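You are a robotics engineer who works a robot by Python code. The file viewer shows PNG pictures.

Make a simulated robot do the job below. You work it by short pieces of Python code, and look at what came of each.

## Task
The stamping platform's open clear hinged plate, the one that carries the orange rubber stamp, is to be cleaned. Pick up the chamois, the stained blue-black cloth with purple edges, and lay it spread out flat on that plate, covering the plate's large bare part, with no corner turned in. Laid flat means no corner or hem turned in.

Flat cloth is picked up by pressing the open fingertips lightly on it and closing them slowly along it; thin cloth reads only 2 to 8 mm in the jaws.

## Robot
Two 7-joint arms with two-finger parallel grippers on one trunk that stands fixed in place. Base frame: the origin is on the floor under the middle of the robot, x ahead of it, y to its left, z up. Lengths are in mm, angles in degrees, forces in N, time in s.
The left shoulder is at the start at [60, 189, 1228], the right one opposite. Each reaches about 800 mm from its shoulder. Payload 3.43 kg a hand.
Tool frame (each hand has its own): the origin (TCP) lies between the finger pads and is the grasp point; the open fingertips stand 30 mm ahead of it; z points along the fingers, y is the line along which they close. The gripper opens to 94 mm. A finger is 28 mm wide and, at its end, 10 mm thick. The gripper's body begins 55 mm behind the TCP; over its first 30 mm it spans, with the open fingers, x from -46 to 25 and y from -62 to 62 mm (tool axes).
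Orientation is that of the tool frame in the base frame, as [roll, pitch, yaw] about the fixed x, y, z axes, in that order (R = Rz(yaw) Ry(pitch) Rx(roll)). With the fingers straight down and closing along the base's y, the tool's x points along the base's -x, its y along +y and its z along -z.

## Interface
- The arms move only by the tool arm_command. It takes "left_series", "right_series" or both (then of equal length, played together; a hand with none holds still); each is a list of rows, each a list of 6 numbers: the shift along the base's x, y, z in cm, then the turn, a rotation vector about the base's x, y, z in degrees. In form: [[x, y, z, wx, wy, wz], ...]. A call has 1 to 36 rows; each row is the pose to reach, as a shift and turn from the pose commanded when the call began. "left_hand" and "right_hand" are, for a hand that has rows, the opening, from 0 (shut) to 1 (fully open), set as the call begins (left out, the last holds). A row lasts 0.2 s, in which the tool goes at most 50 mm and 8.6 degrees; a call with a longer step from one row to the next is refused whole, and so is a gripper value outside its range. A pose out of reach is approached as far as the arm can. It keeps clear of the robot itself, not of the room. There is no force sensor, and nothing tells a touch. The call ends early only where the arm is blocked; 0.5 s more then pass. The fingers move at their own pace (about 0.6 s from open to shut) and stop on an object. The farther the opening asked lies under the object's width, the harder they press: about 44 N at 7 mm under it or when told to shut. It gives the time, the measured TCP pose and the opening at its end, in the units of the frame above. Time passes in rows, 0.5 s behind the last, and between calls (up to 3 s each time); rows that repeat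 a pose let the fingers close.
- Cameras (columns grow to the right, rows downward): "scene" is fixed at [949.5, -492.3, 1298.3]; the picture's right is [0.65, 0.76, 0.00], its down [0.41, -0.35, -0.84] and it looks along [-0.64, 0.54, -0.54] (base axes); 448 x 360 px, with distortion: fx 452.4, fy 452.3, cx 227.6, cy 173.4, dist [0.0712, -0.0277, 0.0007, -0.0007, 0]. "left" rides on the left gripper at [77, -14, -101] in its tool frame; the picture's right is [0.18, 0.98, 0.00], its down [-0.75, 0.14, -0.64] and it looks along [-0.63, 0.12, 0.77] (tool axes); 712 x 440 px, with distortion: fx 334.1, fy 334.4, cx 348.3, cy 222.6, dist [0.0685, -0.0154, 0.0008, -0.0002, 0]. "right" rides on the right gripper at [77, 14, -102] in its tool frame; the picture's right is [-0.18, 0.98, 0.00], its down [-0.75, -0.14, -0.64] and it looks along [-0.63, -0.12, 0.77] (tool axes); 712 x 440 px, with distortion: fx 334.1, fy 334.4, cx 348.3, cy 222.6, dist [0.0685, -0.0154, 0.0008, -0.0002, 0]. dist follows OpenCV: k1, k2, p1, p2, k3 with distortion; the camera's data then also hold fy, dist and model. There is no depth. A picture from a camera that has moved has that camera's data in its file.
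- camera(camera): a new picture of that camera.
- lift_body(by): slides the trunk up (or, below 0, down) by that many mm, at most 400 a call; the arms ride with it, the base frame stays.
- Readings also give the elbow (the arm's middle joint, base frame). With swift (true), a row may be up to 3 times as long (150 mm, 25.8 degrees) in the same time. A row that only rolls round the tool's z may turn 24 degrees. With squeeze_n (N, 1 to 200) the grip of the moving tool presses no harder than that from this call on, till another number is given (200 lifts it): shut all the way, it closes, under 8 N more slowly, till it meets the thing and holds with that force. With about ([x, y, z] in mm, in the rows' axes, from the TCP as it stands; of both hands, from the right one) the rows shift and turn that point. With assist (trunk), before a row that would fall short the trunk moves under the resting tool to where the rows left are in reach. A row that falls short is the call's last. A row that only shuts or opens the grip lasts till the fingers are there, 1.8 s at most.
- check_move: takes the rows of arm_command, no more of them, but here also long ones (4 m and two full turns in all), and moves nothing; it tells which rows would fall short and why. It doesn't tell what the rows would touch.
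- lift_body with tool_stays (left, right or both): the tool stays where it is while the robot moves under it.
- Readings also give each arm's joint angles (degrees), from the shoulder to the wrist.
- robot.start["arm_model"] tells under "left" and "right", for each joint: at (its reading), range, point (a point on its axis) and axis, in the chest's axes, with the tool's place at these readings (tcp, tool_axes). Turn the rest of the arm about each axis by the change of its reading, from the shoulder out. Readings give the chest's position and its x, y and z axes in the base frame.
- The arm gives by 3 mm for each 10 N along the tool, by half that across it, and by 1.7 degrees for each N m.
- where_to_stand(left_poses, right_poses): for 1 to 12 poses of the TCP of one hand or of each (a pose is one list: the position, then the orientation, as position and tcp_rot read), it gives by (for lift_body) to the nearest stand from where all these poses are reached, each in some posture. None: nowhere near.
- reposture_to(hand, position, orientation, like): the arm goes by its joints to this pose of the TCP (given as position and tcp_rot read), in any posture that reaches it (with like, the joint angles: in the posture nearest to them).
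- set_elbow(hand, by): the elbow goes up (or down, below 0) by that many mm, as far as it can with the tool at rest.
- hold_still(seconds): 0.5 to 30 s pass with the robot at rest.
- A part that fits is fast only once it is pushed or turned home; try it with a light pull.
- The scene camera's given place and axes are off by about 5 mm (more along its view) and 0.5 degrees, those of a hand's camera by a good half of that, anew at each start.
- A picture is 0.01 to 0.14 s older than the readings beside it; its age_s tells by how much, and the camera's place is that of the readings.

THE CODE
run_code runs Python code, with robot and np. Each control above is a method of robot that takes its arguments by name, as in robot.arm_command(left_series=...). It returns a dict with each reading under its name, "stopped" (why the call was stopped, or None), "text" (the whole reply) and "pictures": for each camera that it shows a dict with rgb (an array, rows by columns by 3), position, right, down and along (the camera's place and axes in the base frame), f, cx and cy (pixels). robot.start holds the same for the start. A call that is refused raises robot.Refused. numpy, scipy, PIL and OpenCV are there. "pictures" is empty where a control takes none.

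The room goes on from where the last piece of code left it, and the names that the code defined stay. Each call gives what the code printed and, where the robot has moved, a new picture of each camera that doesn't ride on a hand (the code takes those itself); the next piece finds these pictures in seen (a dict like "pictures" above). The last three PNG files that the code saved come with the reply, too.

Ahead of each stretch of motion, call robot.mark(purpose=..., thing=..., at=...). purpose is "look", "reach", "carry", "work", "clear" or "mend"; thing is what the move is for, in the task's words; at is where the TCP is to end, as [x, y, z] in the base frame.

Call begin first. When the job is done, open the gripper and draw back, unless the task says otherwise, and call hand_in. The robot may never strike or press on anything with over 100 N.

Request:
begin()

```text
The code runs in /workdir/runs/start0.
clock: 0.0
left_position: [412.1, 22.8, 1068.6]
left_tcp_rot: [179.9, -0.1, -179.9]
left_grip_width: 94.0
left_joint angles: [-25.2, 24.0, 18.0, 100.6, 0.0, 37.4, 25.2]
left_elbow: [235.2, 104.7, 1469.2]
right_position: [399.2, -306.9, 994.5]
right_tcp_rot: [-180.0, -0.1, -179.9]
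right_grip_width: 94.0
right_joint angles: [19.2, 17.8, 42.9, 92.6, 0.0, 26.7, -19.2]
right_elbow: [252.8, -259.5, 1427.2]
trunk travel left (down, up): [-800.0, 190.0]
chest position: [1.8, -0.7, 1227.7]
chest axes: [[1.0, -0.0002, -0.0016], [0.0002, 1.0, 0.0008], [0.0016, -0.0008, 1.0]]
at 0 s; pictures: scene
```

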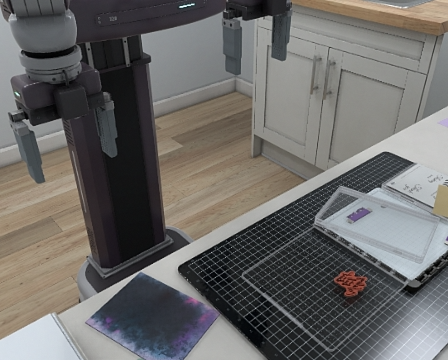

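```python
from PIL import Image
import cv2, json
print(robot.start.keys())
print(robot.start['arm_model'])
pics={}
for c in ['scene','left','right']:
    r=robot.camera(camera=c)
    p=r['pictures'][c]
    pics[c]=p
    print(c,{k:v for k,v in p.items() if k!='rgb'})
    im=Image.fromarray(p['rgb'])
    s=3 if c=='scene' else 2
    im.resize((im.width*s,im.height*s),Image.LANCZOS).save(f'{c}0.png')
```

```text
dict_keys(['stopped', 'text', 'clock', 'left_position', 'left_tcp_rot', 'left_grip_width', 'left_joint angles', 'left_elbow', 'right_position', 'right_tcp_rot', 'right_grip_width', 'right_joint angles', 'right_elbow', 'trunk travel left (down, up)', 'chest position', 'chest axes', 'pictures', 'arm_model'])
{'left': {'at': [-25.18, 23.99, 18.04, 100.57, -0.03, 37.37, 25.19], 'range': [[-129.0, 129.0], [-18.0, 155.0], [-26.0, 95.0], [2.0, 147.0], [-164.0, 164.0], [-115.0, 55.0], [-172.0, 172.0]], 'point': [[58.2, 189.8, -99.7], [58.1, 189.9, 0.3], [116.3, 162.5, 145.5], [235.6, 106.4, 240.4], [308.2, 72.3, 192.9], [409.5, 24.6, 46.9], [409.7, 24.6, -23.1]], 'axis': [[-0.0016, 0.0008, 1.0], [0.4255, 0.905, -0.0001], [0.4255, 0.905, -0.0001], [0.4255, 0.905, -0.0001], [-0.5508, 0.2591, 0.7934], [0.4258, 0.9048, 0.0002], [-0.0021, 0.0008, 1.0]], 'slides': [False, False, False, False, False, False, False], 'tcp': [409.9, 24.5, -158.1], 'tool_axes': [[-1.0, 0.0002, -0.0021], [0.0002, 1.0, -0.0008], [0.0021, -0.0008, -1.0]]}, 'right': {'at': [19.23, 17.78, 42.85, 92.64, 0.02, 26.7, -19.24], 'range': [[-129.0, 129.0], [-18.0, 155.0], [-26.0, 95.0], [2.0, 147.0], [-164.0, 164.0], [-115.0, 55.0], [-172.0, 172.0]], 'point': [[58.2, -187.9, -99.3], [58.1, -187.8, 0.7], [103.6, -203.6, 151.9], [250.2, -254.8, 199.8], [316.3, -277.9, 138.2], [394.7, -305.2, -25.9], [394.8, -305.3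, -95.9]], 'axis': [[0.0016, -0.0008, -1.0], [0.3294, 0.9442, -0.0003], [0.3294, 0.9442, -0.0003], [0.3294, 0.9442, -0.0003], [0.426, -0.1489, -0.8924], [0.3297, 0.9441, -0.0001], [0.0021, -0.0009, -1.0]], 'slides': [False, False, False, False, False, False, False], 'tcp': [395.1, -305.4, -230.9], 'tool_axes': [[-1.0, 0.0002, -0.0021], [0.0002, 1.0, -0.0009], [0.0021, -0.0009, -1.0]]}}
scene {'position': array([ 949.5, -492.3, 1298.3]), 'right': array([0.6473, 0.7622, 0.    ]), 'down': array([ 0.4128, -0.3506, -0.8406]), 'along': array([-0.6407,  0.5442, -0.5416]), 'f': 452.4, 'cx': 227.6, 'cy': 173.4, 'fy': 452.3, 'dist': array([ 0.0712, -0.0277,  0.0007, -0.0007,  0.    ]), 'model': 'radial', 'age_s': 0.117}
left {'position': array([ 336.5,    5.8, 1170. ]), 'right': array([-0.1843,  0.9829,  0.003 ]), 'down': array([0.7547, 0.1396, 0.6411]), 'along': array([ 0.6297,  0.1204, -0.7674]), 'f': 334.1, 'cx': 348.3, 'cy': 222.6, 'fy': 334.4, 'dist': array([ 0.0685, -0.0154,  0.0008, -0.0002,  0.    ]), 'model': 'radial', 'age_s': 0.105}
right {'position': array([ 320.1, -292.7, 1097.1]), 'right': array([1.862e-01, 9.825e-01, 3.000e-04]), 'down': array([ 0.7548, -0.1432,  0.6401]), 'along': array([ 0.629 , -0.1189, -0.7683]), 'f': 334.1, 'cx': 348.3, 'cy': 222.6, 'fy': 334.4, 'dist': array([ 0.0685, -0.0154,  0.0008, -0.0002,  0.    ]), 'model': 'radial', 'age_s': 0.107}
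at 0 s; pictures: scene0.png, left0.png, right0.png
```

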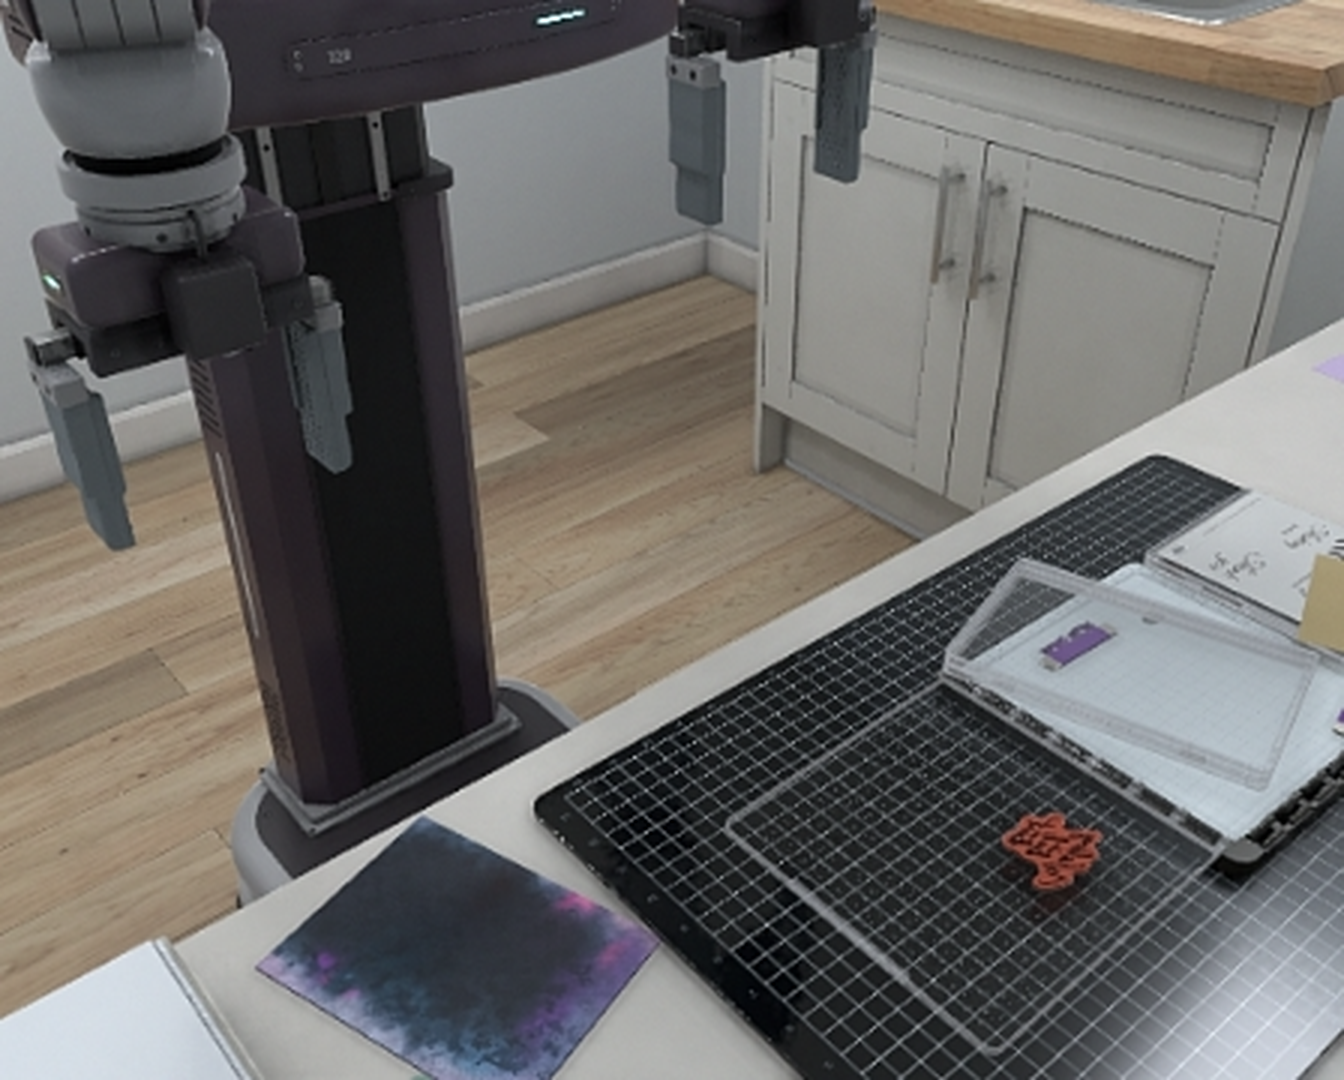

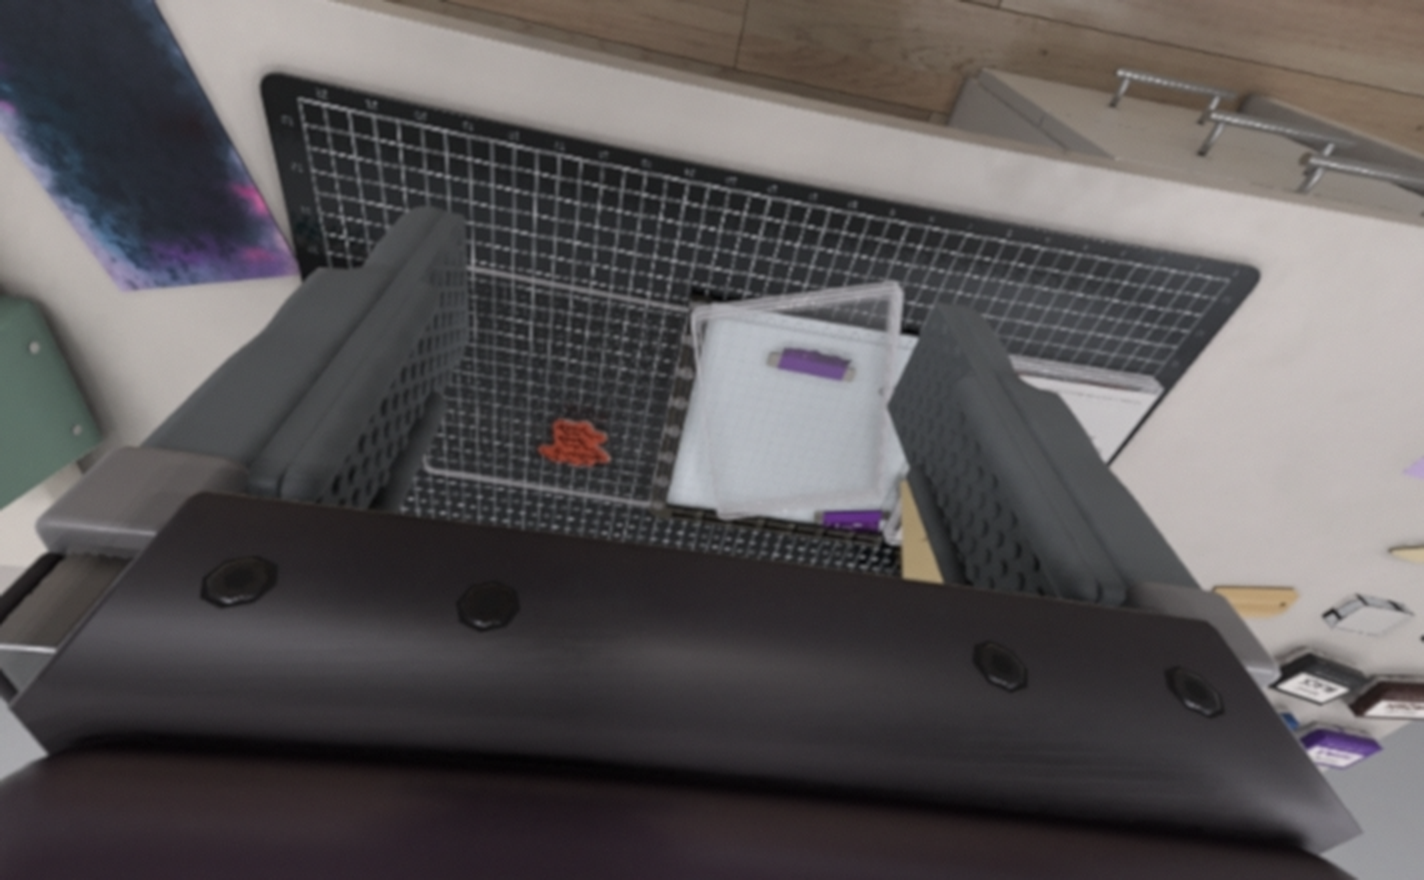

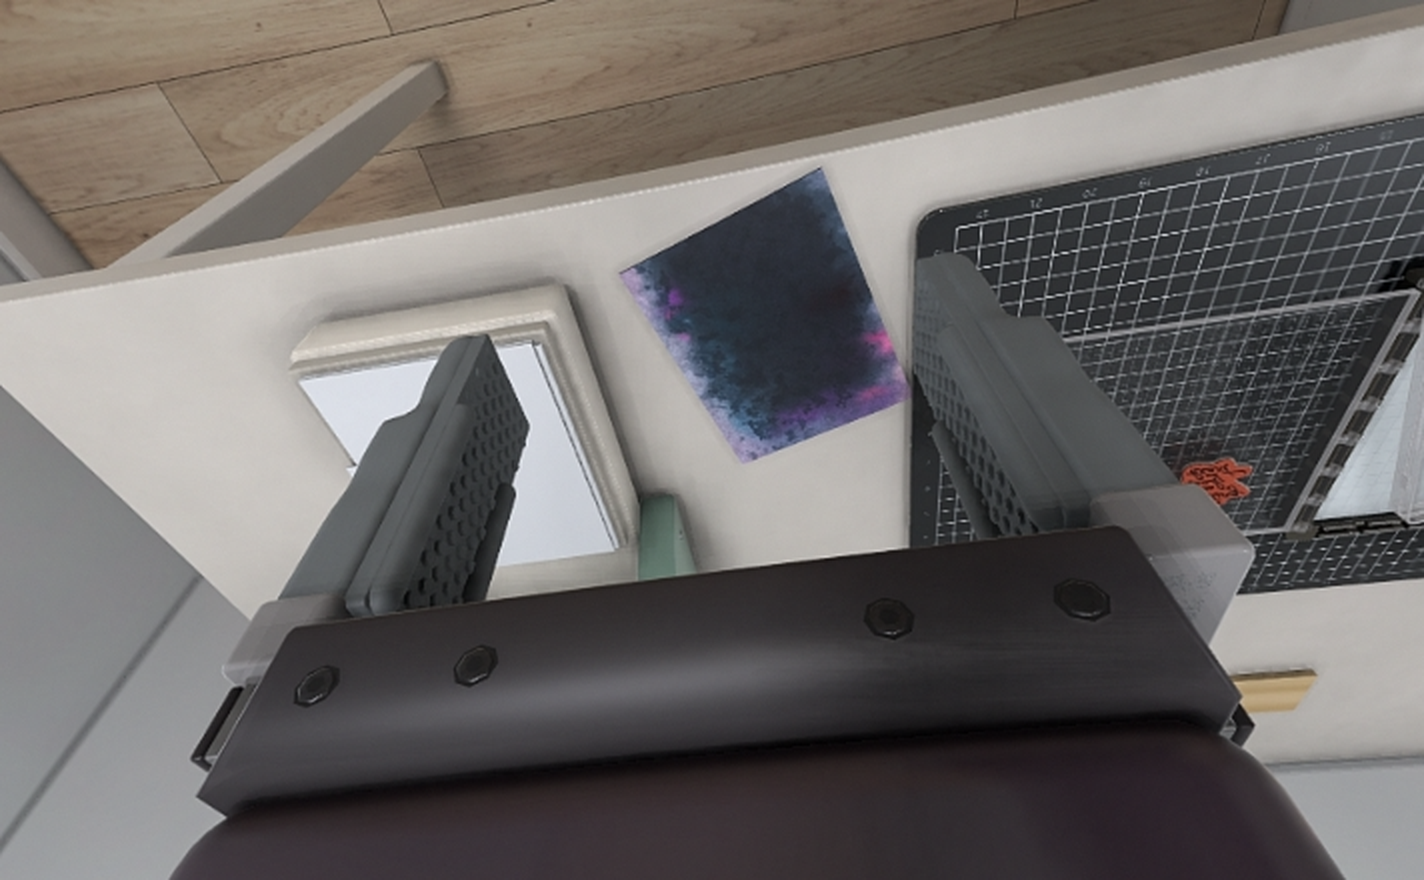

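```python
def K(p): return np.array([[p['f'],0,p['cx']],[0,p['fy'],p['cy']],[0,0,1]])
def ray(p,uv):
    n=cv2.undistortPoints(np.array([[uv]],float),K(p),np.array(p['dist']))[0,0]
    d=n[0]*np.array(p['right'])+n[1]*np.array(p['down'])+np.array(p['along'])
    return np.array(p['position'],float),d/np.linalg.norm(d)
def onz(p,uv,z):
    o,d=ray(p,uv); return o+d*(z-o[2])/d[2]
def tri(obs):
    A=np.zeros((3,3));b=np.zeros(3);rs=[]
    for p,uv in obs:
        o,d=ray(p,uv);M=np.eye(3)-np.outer(d,d);A+=M;b+=M@o;rs.append((o,M))
    x=np.linalg.solve(A,b)
    return x.round(1),[round(float(np.linalg.norm(M@(x-o))),1) for o,M in rs]
def proj(p,X):
    X=np.atleast_2d(np.array(X,float))-np.array(p['position'])
    R=np.array([p['right'],p['down'],p['along']])
    return cv2.projectPoints(X@R.T,np.zeros(3),np.zeros(3),K(p),np.array(p['dist']))[0][:,0]
def up(uv,s): return ((uv[0]+.5)/s-.5,(uv[1]+.5)/s-.5)
S,L,Rr=pics['scene'],pics['left'],pics['right']
print('A',tri([(S,up((422,816),3)),(Rr,up((821,167),2))]))
print('B',tri([(S,up((660,940),3)),(Rr,up((906,399),2)),(L,up((298,274),2))]))
print('C',tri([(Rr,up((744,463),2)),(L,up((120,289),2))]))
print('D',tri([(S,up((255,967),3)),(Rr,up((620,273),2))]))
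print('stamp',tri([(S,up((1053,850),3)),(Rr,up((1217,480),2)),(L,up((575,443),2))]))
print('plate far corner',tri([(S,up((995,1052),3)),(L,up((426,469),2))]))
def ortho(p,z,x0,x1,y0,y1,s=2):
    xs=np.arange(x1,x0,-1/s);ys=np.arange(y1,y0,-1/s)
    X,Y=np.meshgrid(xs,ys,indexing='ij')
    P=np.stack([X.ravel(),Y.ravel(),np.full(X.size,z)],1)
    uv=proj(p,P).reshape(X.shape+(2,)).astype(np.float32)
    img=cv2.remap(p['rgb'],uv[...,0],uv[...,1],cv2.INTER_CUBIC)
    img=np.ascontiguousarray(img)
    for x in range(int(np.ceil(x0/50))*50,int(x1),50):
        r=int((x1-x)*s);cv2.line(img,(0,r),(12,r),(255,255,0),1);cv2.putText(img,str(x),(14,r+4),0,.4,(255,255,0),1)
    for y in range(int(np.ceil(y0/50))*50,int(y1),50):
        c=int((y1-y)*s);cv2.line(img,(c,0),(c,12),(255,255,0),1);cv2.putText(img,str(y),(c-14,24),0,.4,(255,255,0),1)
    return img
```

```text
A (array([ 438.7, -250.6,  751.8]), [2.0, 2.0])
B (array([ 587.3, -208.8,  753.2]), [6.6, 1.5, 6.5])
C (array([ 608.9, -315.9,  766.3]), [1.8, 1.8])
D (array([ 473.4, -363.6,  752.1]), [1.2, 1.2])
stamp (array([684.1, -19.9, 766.6]), [4.5, 3.3, 5.6])
plate far corner (array([ 739.7, -137.6,  762.3]), [5.5, 5.5])
at 0 s; pictures: none, as the robot has not moved
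```

```python
for c in pics:
    Image.fromarray(ortho(pics[c],752,380,850,-480,250,2)).save(f'o_{c}.png')
```

```text
at 0 s; pictures: o_scene.png, o_left.png, o_right.png
```

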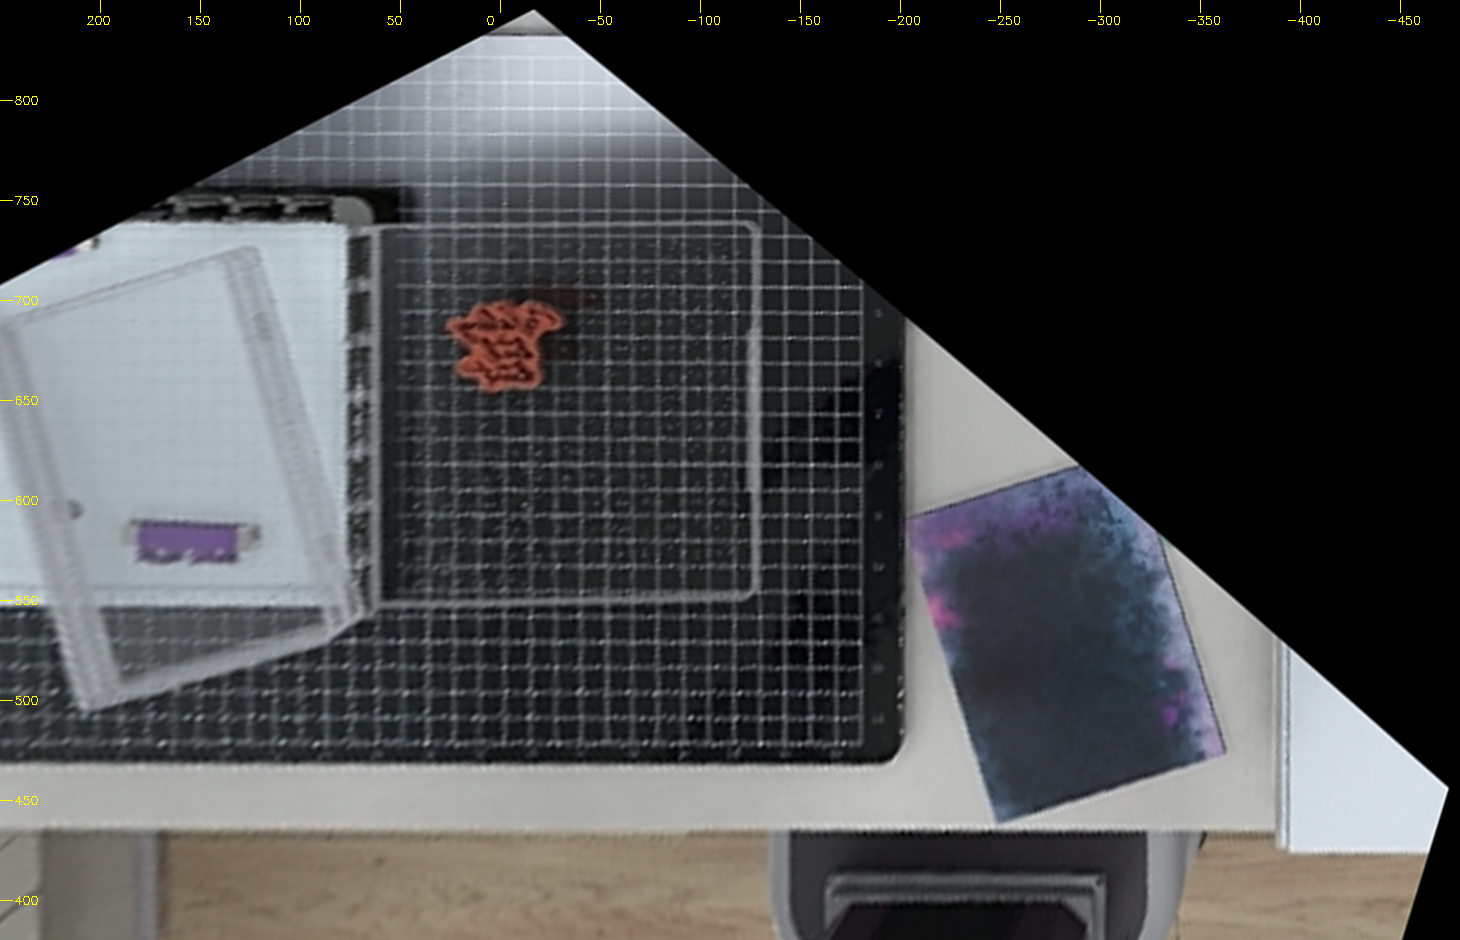

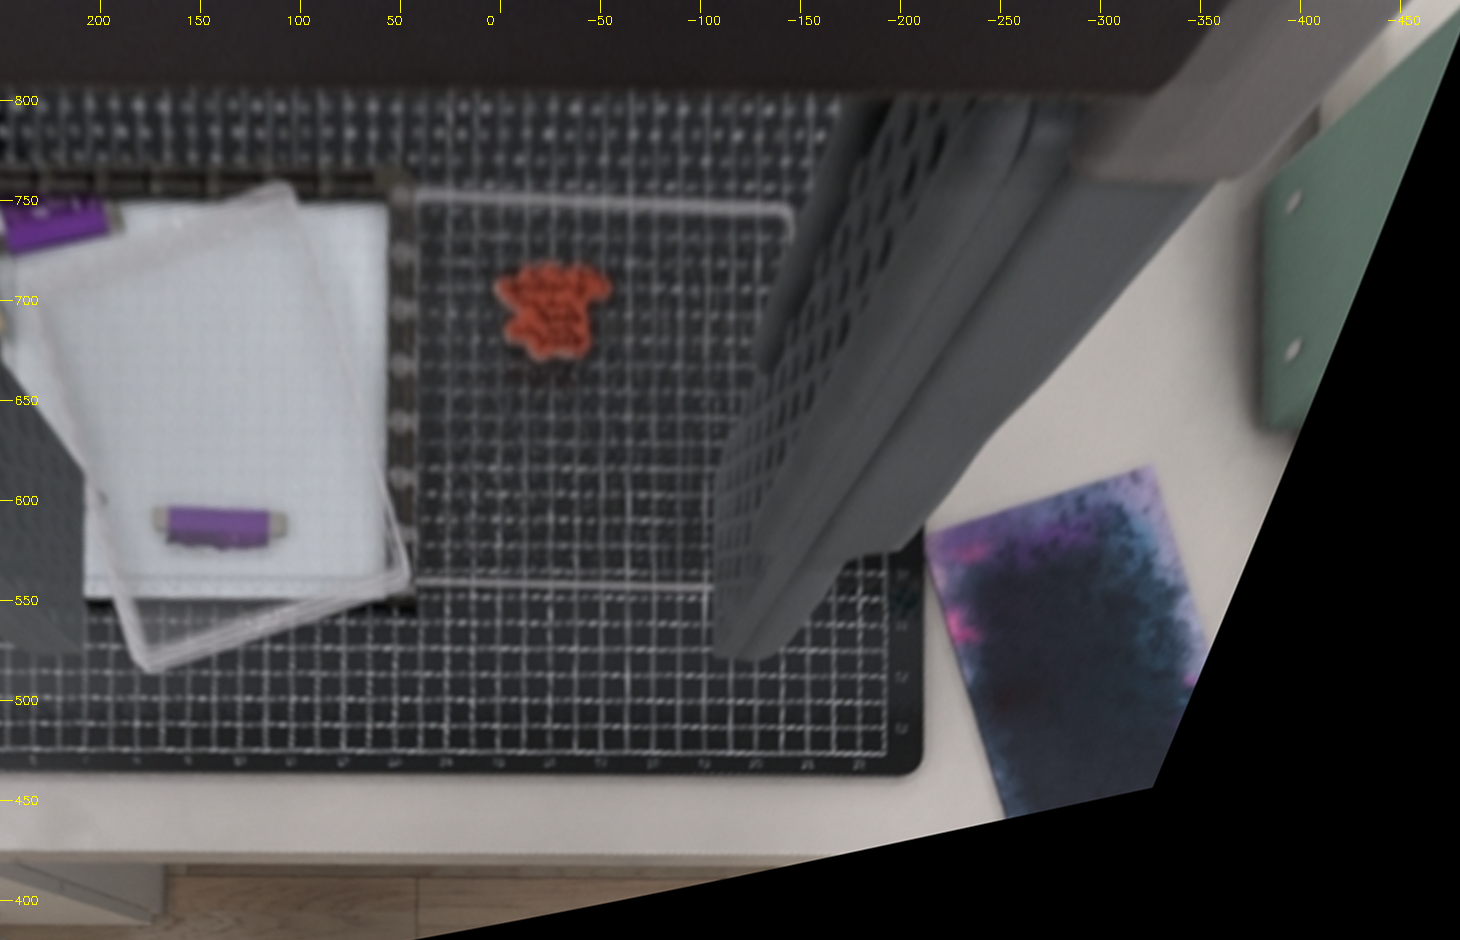

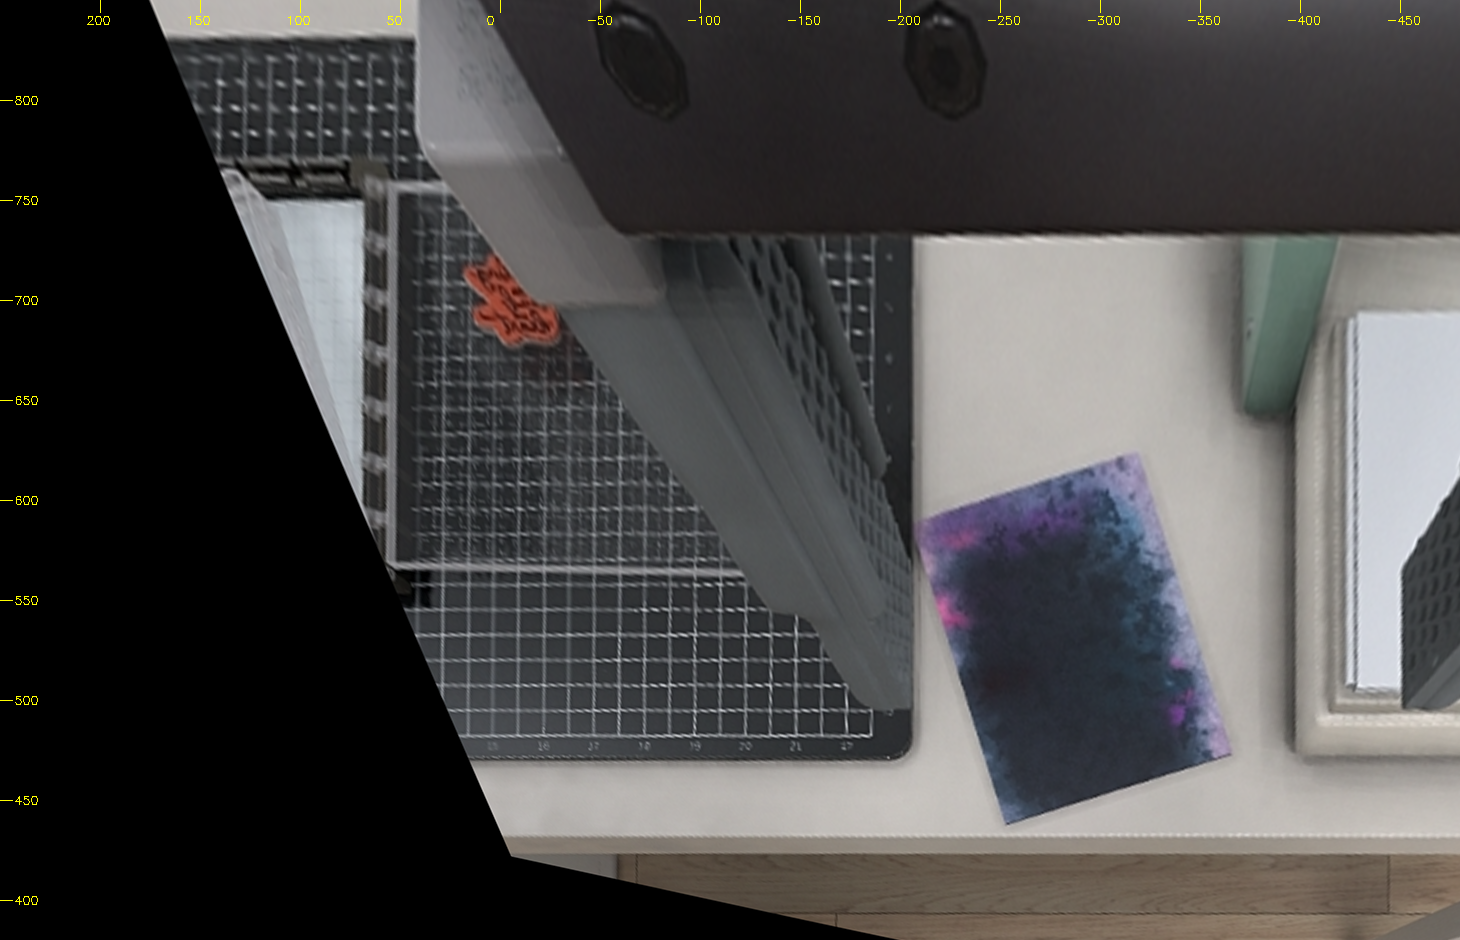

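```python
from scipy.spatial.transform import Rotation as Rot
R0=np.diag([-1.,1,-1])
def Rz(a): return Rot.from_euler('z',a,degrees=True).as_matrix()
def Rx(a): return Rot.from_euler('x',a,degrees=True).as_matrix()
def Ry(a): return Rot.from_euler('y',a,degrees=True).as_matrix()
def rpy(R): return [float(v) for v in Rot.from_matrix(R).as_euler('xyz',degrees=True)]
def fromrpy(e): return Rot.from_euler('xyz',e,degrees=True).as_matrix()
def pose(p,R): return [float(v) for v in p]+rpy(R)
P=[pose([487,-299,780],Rz(-74)@R0),pose([487,-299,900],Rz(-74)@R0),pose([604,-5,900],Rx(30)@R0),pose([604,-70,795],R0),pose([604,-95,795],R0)]
for k in range(len(P)):
    print(k,robot.where_to_stand(right_poses=[P[k]])['text'])
print(robot.where_to_stand(right_poses=P)['text'])
def crop(p,x0,y0,x1,y1,s,name):
    Image.fromarray(p['rgb'][y0:y1,x0:x1]).resize(((x1-x0)*s,(y1-y0)*s),Image.BICUBIC).save(name)
crop(S,225,200,448,360,6,'a.png')
crop(Rr,290,70,470,245,6,'b.png')
crop(Rr,520,110,712,290,6,'c.png')
```

```text
0 by: -100.0
1 by: 0.0
2 by: -100.0
3 by: None
4 by: None
by: None
at 0 s; pictures: scene, a.png, b.png, c.png
```

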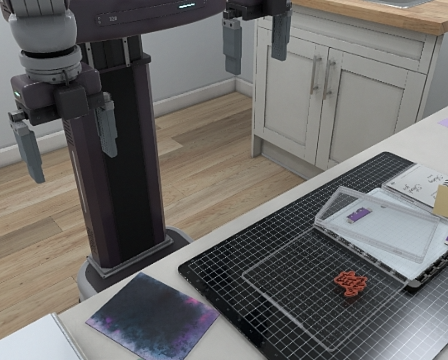

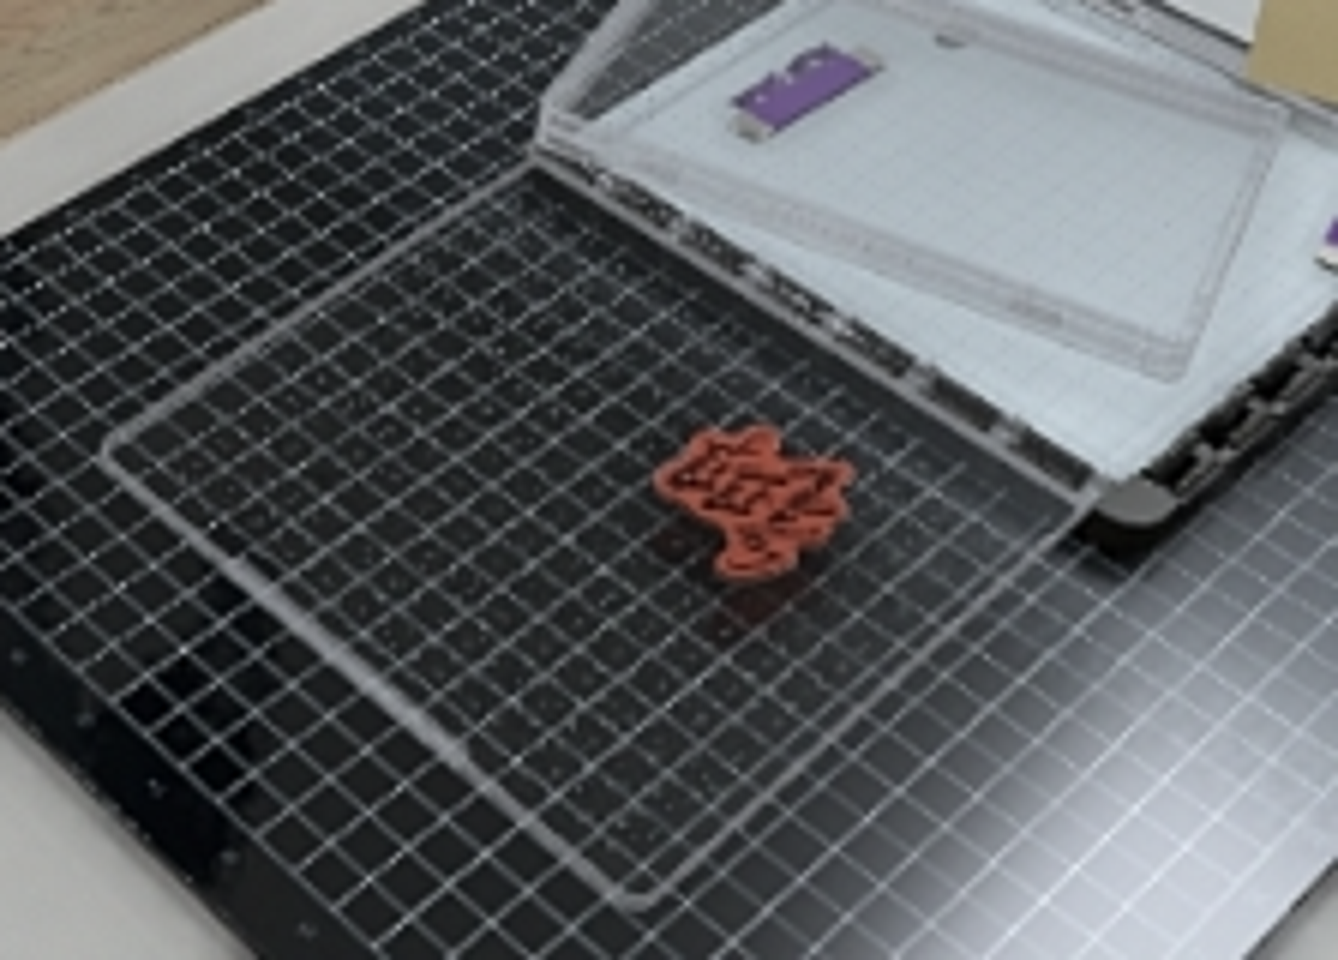

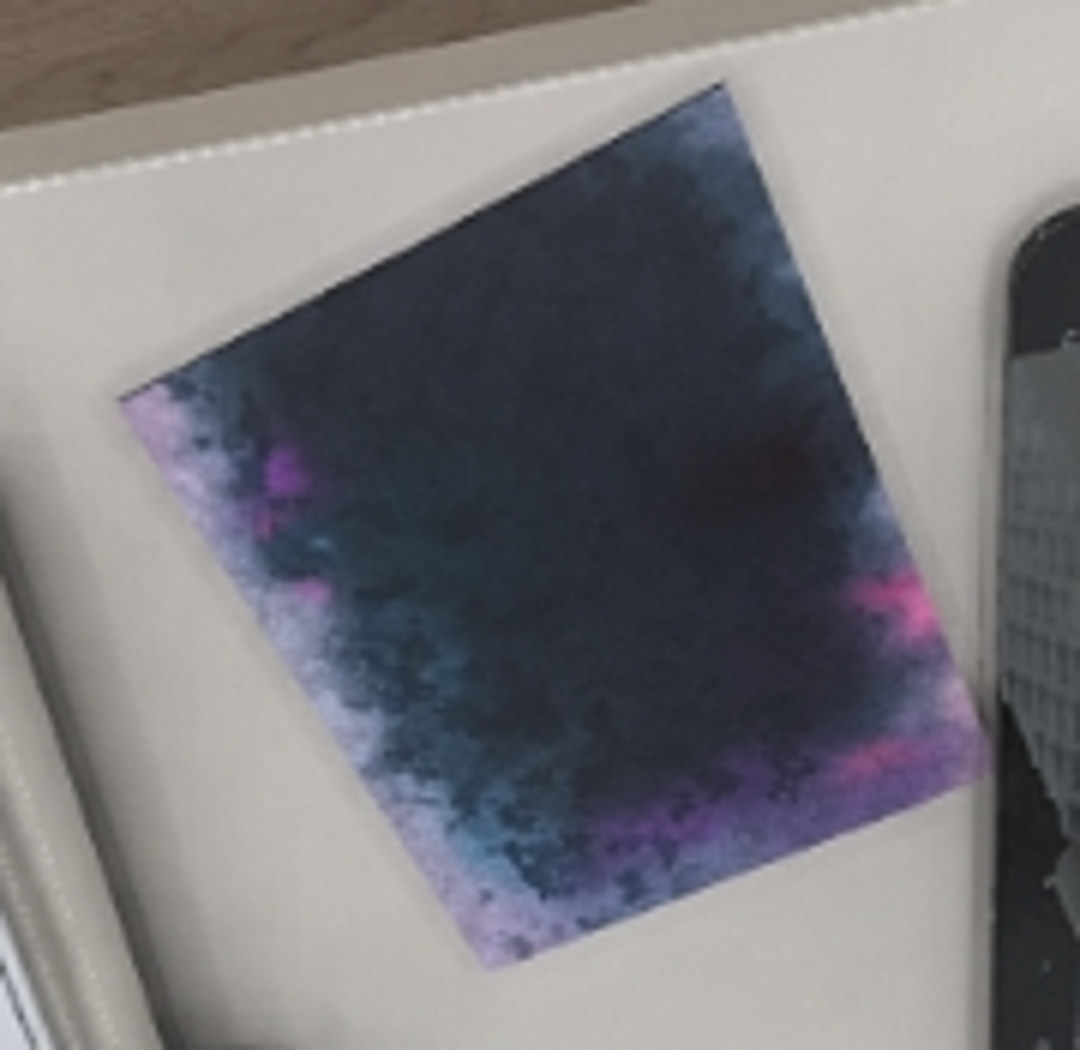

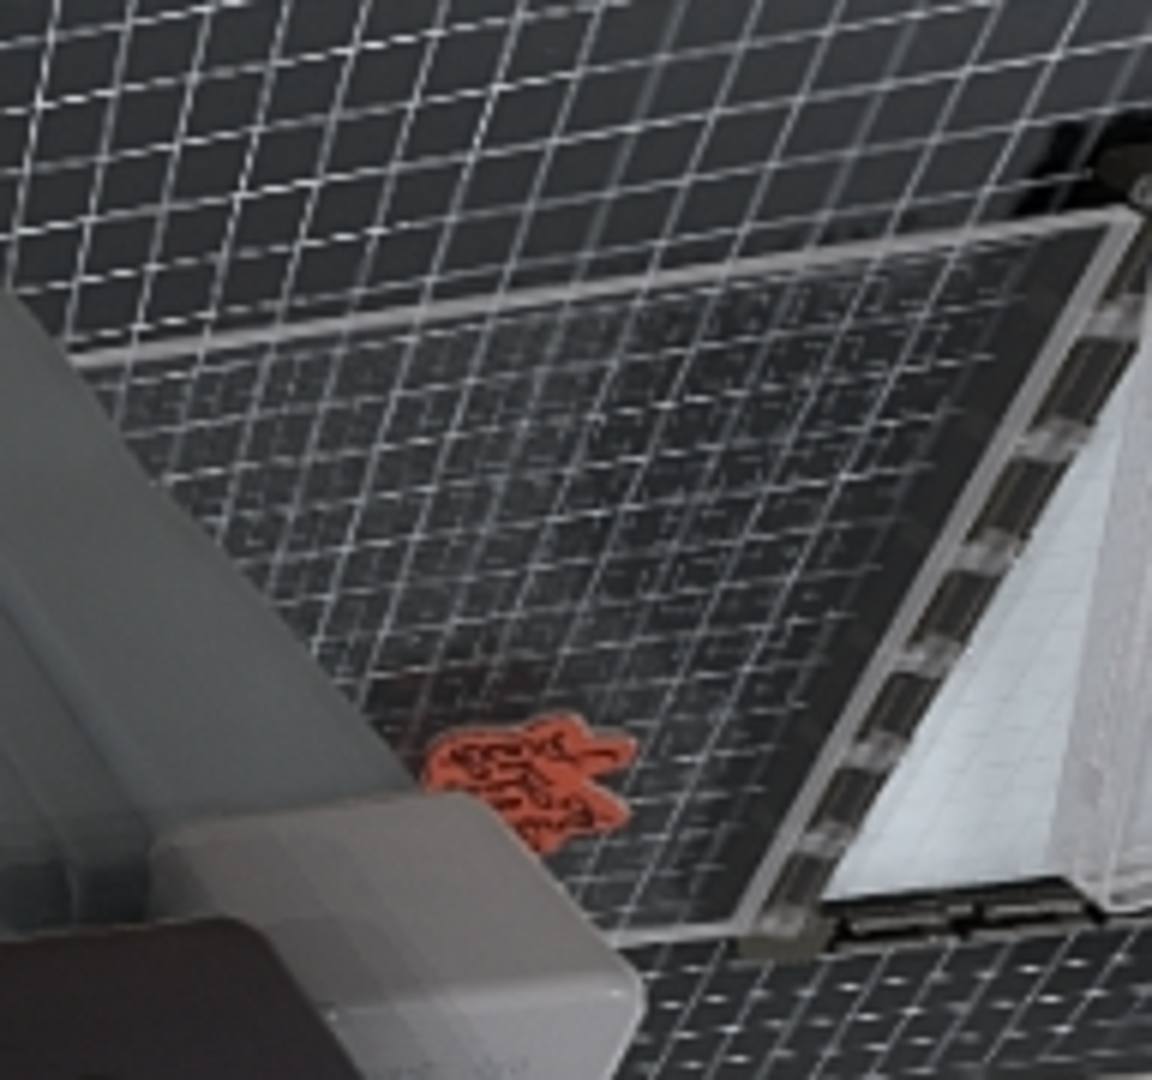

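```python
from scipy.optimize import least_squares
AM=robot.start['arm_model']['right']
def fk(q,am=AM):
    p=np.array(am['tcp'],float);R=np.array(am['tool_axes'],float).T
    for i in range(6,-1,-1):
        a=np.array(am['axis'][i]);a=a/np.linalg.norm(a);c=np.array(am['point'][i])
        Q=Rot.from_rotvec(a*np.radians(q[i]-am['at'][i])).as_matrix()
        p=Q@(p-c)+c;R=Q@R
    return p,R
lo,hi=np.array(AM['range']).T
def ik(p,R,chest,m=3):
    def f(q):
        pp,RR=fk(q)
        return np.r_[pp+chest-np.array(p),200*Rot.from_matrix(RR@R.T).as_rotvec(),0.002*(q-np.array(AM['at']))]
    r=least_squares(f,np.clip(AM['at'],lo+m+1,hi-m-1),bounds=(lo+m,hi-m))
    return r.x.round(0),round(float(np.linalg.norm(r.fun[:6])),1)
for t in [5,8,10,12,15]:
    P=[pose([487,-299,780],Rz(-74)@Ry(-t)@R0),pose([604,-5,900],Rx(25)@Ry(-t)@R0),pose([604,-60,795],Ry(-t)@R0),pose([604,-95,795],Ry(-t)@R0)]
    print(t,[robot.where_to_stand(right_poses=[p])['text'] for p in P],robot.where_to_stand(right_poses=P)['text'])
    for dz in [-100,-150,-200]:
        print('  ',dz,[ik(p[:3],fromrpy(p[3:]),np.array([1.8,-.7,1227.7+dz])) for p in P])
```

```text
5 ['by: -100.0', 'by: -100.0', 'by: -200.0', 'by: -200.0'] by: -200.0
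   -100 [(array([ 12.,  47.,  42.,  64., -10.,  26.,  71.]), 0.0), (array([-10.,  58.,  19.,  50.,  32.,  48.,  -9.]), 0.0), (array([-14.,  73.,  14.,  43.,  -2.,  45.,  15.]), 0.0), (array([-10.,  71.,  16.,  45.,  -1.,  43.,  11.]), 0.0)]
   -150 [(array([12., 39., 41., 69., -9., 29., 69.]), 0.0), (array([-10.,  53.,  16.,  53.,  30.,  52.,  -6.]), 0.0), (array([-14.,  65.,  16.,  47.,  -2.,  48.,  15.]), 0.0), (array([-10.,  63.,  18.,  49.,  -1.,  46.,  11.]), 0.0)]
   -200 [(array([12., 32., 38., 74., -8., 34., 68.]), 0.0), (array([-11.,  60., -12.,  73.,  30.,  52.,  -5.]), 5.3), (array([-14.,  58.,  16.,  49.,  -1.,  51.,  15.]), 0.0), (array([-10.,  56.,  18.,  51.,  -1.,  50.,  11.]), 0.0)]
8 ['by: -100.0', 'by: -100.0', 'by: -200.0', 'by: -200.0'] by: -200.0
   -100 [(array([ 11.,  44.,  47.,  60., -17.,  26.,  78.]), 0.0), (array([-11.,  54.,  22.,  52.,  34.,  43., -11.]), 0.0), (array([-14.,  70.,  17.,  46.,  -3.,  40.,  16.]), 0.0), (array([-10.,  68.,  19.,  48.,  -2.,  38.,  12.]), 0.0)]
   -150 [(array([ 11.,  36.,  45.,  67., -15.,  29.,  76.]), 0.0), (array([-11.,  49.,  21.,  54.,  32.,  47.,  -7.]), 0.0), (array([-14.,  62.,  19.,  49.,  -3.,  42.,  16.]), 0.0), (array([-10.,  60.,  21.,  52.,  -2.,  40.,  12.]), 0.0)]
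   -200 [(array([ 11.,  30.,  42.,  72., -13.,  33.,  74.]), 0.0), (array([-11.,  46.,  17.,  56.,  29.,  52.,  -4.]), 0.0), (array([-14.,  55.,  19.,  52.,  -3.,  46.,  16.]), 0.0), (array([-10.,  53.,  21.,  54.,  -2.,  45.,  12.]), 0.0)]
10 ['by: -100.0', 'by: -100.0', 'by: -200.0', 'by: -200.0'] by: -200.0
   -100 [(array([ 10.,  42.,  51.,  57., -21.,  26.,  82.]), 0.0), (array([-11.,  52.,  24.,  53.,  36.,  40., -12.]), 0.0), (array([-14.,  68.,  20.,  47.,  -4.,  36.,  17.]), 0.0), (array([-10.,  66.,  21.,  49.,  -3.,  34.,  13.]), 0.0)]
   -150 [(array([ 10.,  35.,  49.,  65., -19.,  29.,  80.]), 0.0), (array([-11.,  47.,  22.,  56.,  33.,  44.,  -9.]), 0.0), (array([-14.,  60.,  21.,  51.,  -4.,  39.,  17.]), 0.0), (array([-10.,  58.,  23.,  53.,  -3.,  37.,  13.]), 0.0)]
   -200 [(array([ 10.,  28.,  45.,  71., -17.,  33.,  78.]), 0.0), (array([-11.,  43.,  20.,  56.,  30.,  49.,  -4.]), 0.0), (array([-14.,  53.,  21.,  54.,  -3.,  43.,  17.]), 0.0), (array([-10.,  51.,  22.,  56.,  -3.,  41.,  12.]), 0.0)]
12 ['by: -100.0', 'by: -100.0', 'by: -200.0', 'by: -200.0'] by: -200.0
   -100 [(array([  9.,  61.,  11.,  90., 142., -18., -79.]), 0.0), (array([-11.,  50.,  26.,  55.,  37.,  37., -14.]), 0.0), (array([-14.,  66.,  22.,  49.,  -5.,  32.,  19.]), 0.0), (array([-11.,  64.,  23.,  51.,  -4.,  31.,  14.]), 0.0)]
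   -150 [(array([  9.,  33.,  53.,  62., -23.,  29.,  84.]), 0.0), (array([-11.,  45.,  24.,  57.,  34.,  41., -10.]), 0.0), (array([-14.,  58.,  23.,  52.,  -5.,  35.,  18.]), 0.0), (array([-11.,  56.,  24.,  55.,  -4.,  34.,  14.]), 0.0)]
   -200 [(array([  9.,  27.,  48.,  69., -20.,  33.,  81.]), 0.0), (array([-11.,  41.,  22.,  58.,  31.,  46.,  -5.]), 0.0), (array([-14.,  51.,  23.,  55.,  -5.,  39.,  18.]), 0.0), (array([-11.,  49.,  24.,  57.,  -3.,  38.,  13.]), 0.0)]
15 ['by: -100.0', 'by: -100.0', 'by: -200.0', 'by: -200.0'] by: -200.0
   -100 [(array([  8.,  61.,  10.,  91., 130., -18., -66.]), 0.0), (array([-11.,  47.,  30.,  56.,  40.,  33., -17.]), 0.0), (array([-15.,  63.,  25.,  50.,  -8.,  28.,  21.]), 0.0), (array([-11.,  61.,  26.,  52.,  -6.,  26.,  16.]), 0.0)]
   -150 [(array([  8.,  52.,  12.,  94., 139., -21., -75.]), 0.0), (array([-11.,  42.,  27.,  59.,  36.,  36., -12.]), 0.0), (array([-15.,  55.,  26.,  54.,  -7.,  31.,  20.]), 0.0), (array([-11.,  53.,  27.,  56.,  -6.,  29.,  15.]), 0.0)]
   -200 [(array([  8.,  24.,  53.,  66., -26.,  33.,  87.]), 0.0), (array([-11.,  38.,  24.,  60.,  32.,  41.,  -7.]), 0.0), (array([-15.,  49.,  25.,  57.,  -7.,  35.,  20.]), 0.0), (array([-11.,  47.,  27.,  59.,  -5.,  33.,  15.]), 0.0)]
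at 0 s; pictures: scene
```

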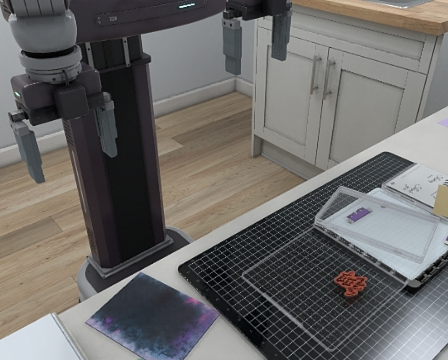

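```python
robot.mark(purpose='reach',thing='chamois',at=[487,-299,781])
r=robot.lift_body(by=-150)
print(r['text'])
from scipy.spatial.transform import Slerp
cmd={'p':np.array(r['right_position'],float),'R':fromrpy(r['right_tcp_rot'])}
def rows_for(poses,base=None):
    b=base or cmd
    return [[float(v) for v in np.r_[(np.array(p)-b['p'])/10,Rot.from_matrix(R@b['R'].T).as_rotvec(degrees=True)]] for p,R in poses]
Rg=Rz(-73.7)@Ry(-3)@R0
path=[([487,-299,840],Rg),([487,-299,780],Rg),([487,-299,900],Rg),([560,-170,915],Rz(-35)@Ry(-5)@R0),([604,-10,905],Rx(20)@Ry(-6)@R0),([604,-40,850],Rx(12)@Ry(-5)@R0),([604,-70,795],Ry(-5)@R0),([604,-95,792],Ry(-5)@R0),([560,-150,880],Ry(-5)@R0)]
print(robot.check_move(right_series=rows_for(path))['text'])
pics1={}
for c in ['left','right']:
    p=robot.camera(camera=c)['pictures'][c];pics1[c]=p
    Image.fromarray(p['rgb']).resize((1424,880),Image.LANCZOS).save(f'{c}1.png')
```

```text
clock: 2.4
left_position: [413.4, 22.5, 917.7]
left_tcp_rot: [179.9, -0.1, -179.9]
left_grip_width: 94.0
left_joint angles: [-25.1, 23.9, 18.4, 100.3, -0.1, 37.4, 25.2]
left_elbow: [237.5, 105.4, 1317.9]
right_position: [398.0, -306.1, 842.4]
right_tcp_rot: [179.9, -0.1, -179.9]
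right_grip_width: 94.0
right_joint angles: [19.2, 17.9, 43.0, 92.4, 0.1, 26.7, -19.2]
right_elbow: [250.3, -255.6, 1277.2]
trunk travel left (down, up): [-650.0, 340.0]
chest position: [1.7, -0.6, 1078.4]
chest axes: [[1.0, 0.0, -0.0015], [0.0, 1.0, 0.0009], [0.0015, -0.0009, 1.0]]
every row is in reach
at 2 s; pictures: scene, left1.png, right1.png
```

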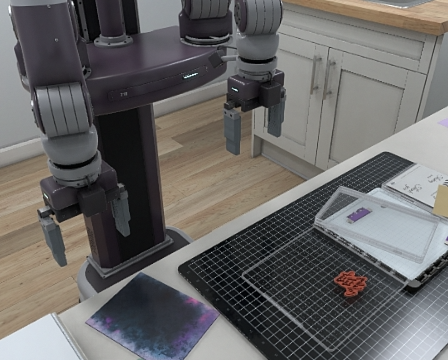

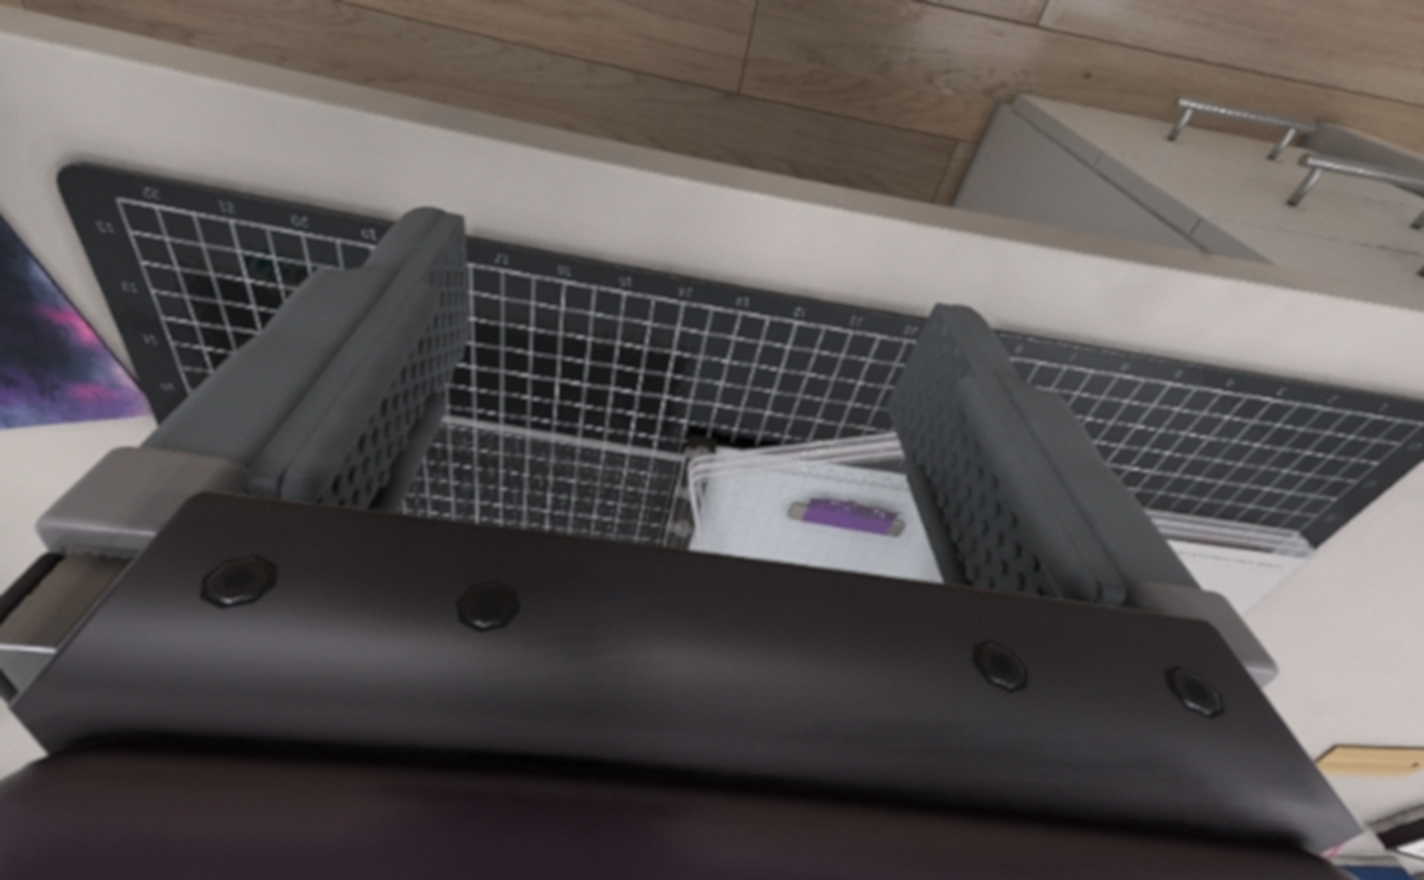

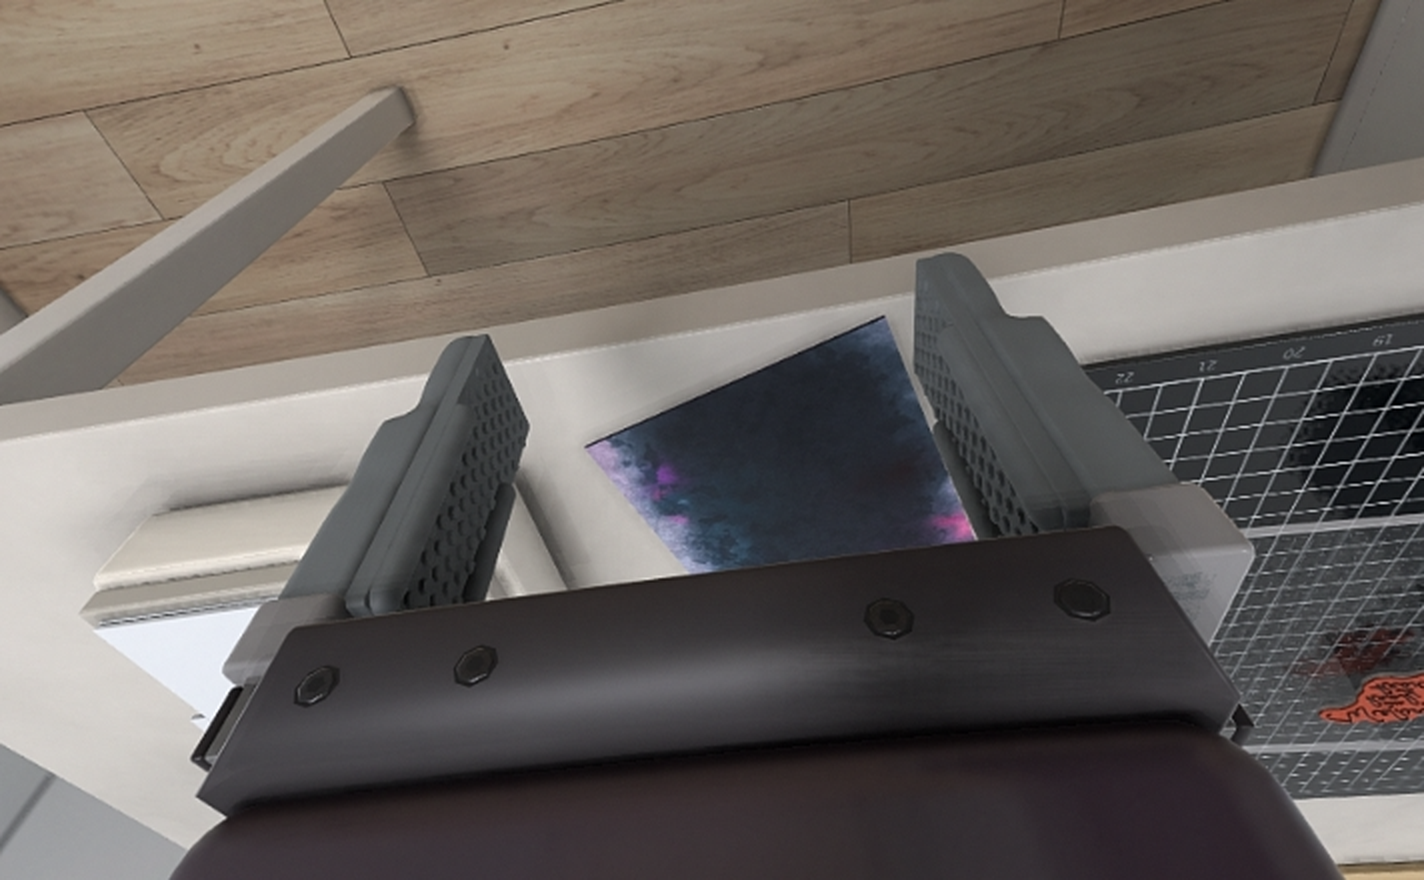

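```python
print('A',tri([(Rr,up((821,167),2)),(pics1['right'],up((884,317),2))]))
print('D',tri([(Rr,up((620,273),2)),(pics1['right'],up((585,448),2))]))
def ease(n): 
    t=np.arange(1,n+1)/n
    return 0.5*t+0.5*(3*t**2-2*t**3)
def seg(p0,R0_,p1,R1,n,e=True):
    sl=Slerp([0,1],Rot.from_matrix([R0_,R1]))
    ts=ease(n) if e else np.arange(1,n+1)/n
    return [(np.array(p0)+(np.array(p1,float)-np.array(p0))*t,sl(min(t,1)).as_matrix()) for t in ts]
def go(poses,**kw):
    r=robot.arm_command(right_series=rows_for(poses),**kw)
    cmd['p']=np.array(poses[-1][0],float);cmd['R']=poses[-1][1]
    print('stopped',r['stopped'],'t',r['clock'],'pos',r['right_position'],'cmd',cmd['p'].round(1),'rot',r['right_tcp_rot'],'cmdrot',np.round(rpy(cmd['R']),1),'w',r['right_grip_width'],'q',r['right_joint angles'],'chest',r['chest position'])
    return r
def shot(c,name=None,s=2):
    p=robot.camera(camera=c)['pictures'][c]
    if name:
        im=Image.fromarray(p['rgb']);im.resize((im.width*s,im.height*s),Image.LANCZOS).save(name)
    return p
robot.mark(purpose='reach',thing='chamois',at=[487,-299,781])
r=go(seg(cmd['p'],cmd['R'],[487,-299,812],Rg,12),right_hand=0.47)
R2=shot('right','r2.png');S2=shot('scene','s2.png',3)
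Image.fromarray(ortho(R2,752,380,680,-450,-150,3)).save('o2.png')
```

```text
A (array([ 437.1, -253.5,  755. ]), [0.6, 0.6])
D (array([ 470.9, -363.9,  756.8]), [0.1, 0.1])
stopped None t 5.8 pos [486.6, -297.9, 815.9] cmd [ 487. -299.  812.] rot [-179.7, 3.0, 106.2] cmdrot [180.    3.  106.3] w 44.0 q [13.1, 34.9, 37.1, 73.7, -5.1, 33.1, 64.9] chest [2.1, -0.6, 1078.4]
at 6 s; pictures: scene, r2.png, s2.png, o2.png
```

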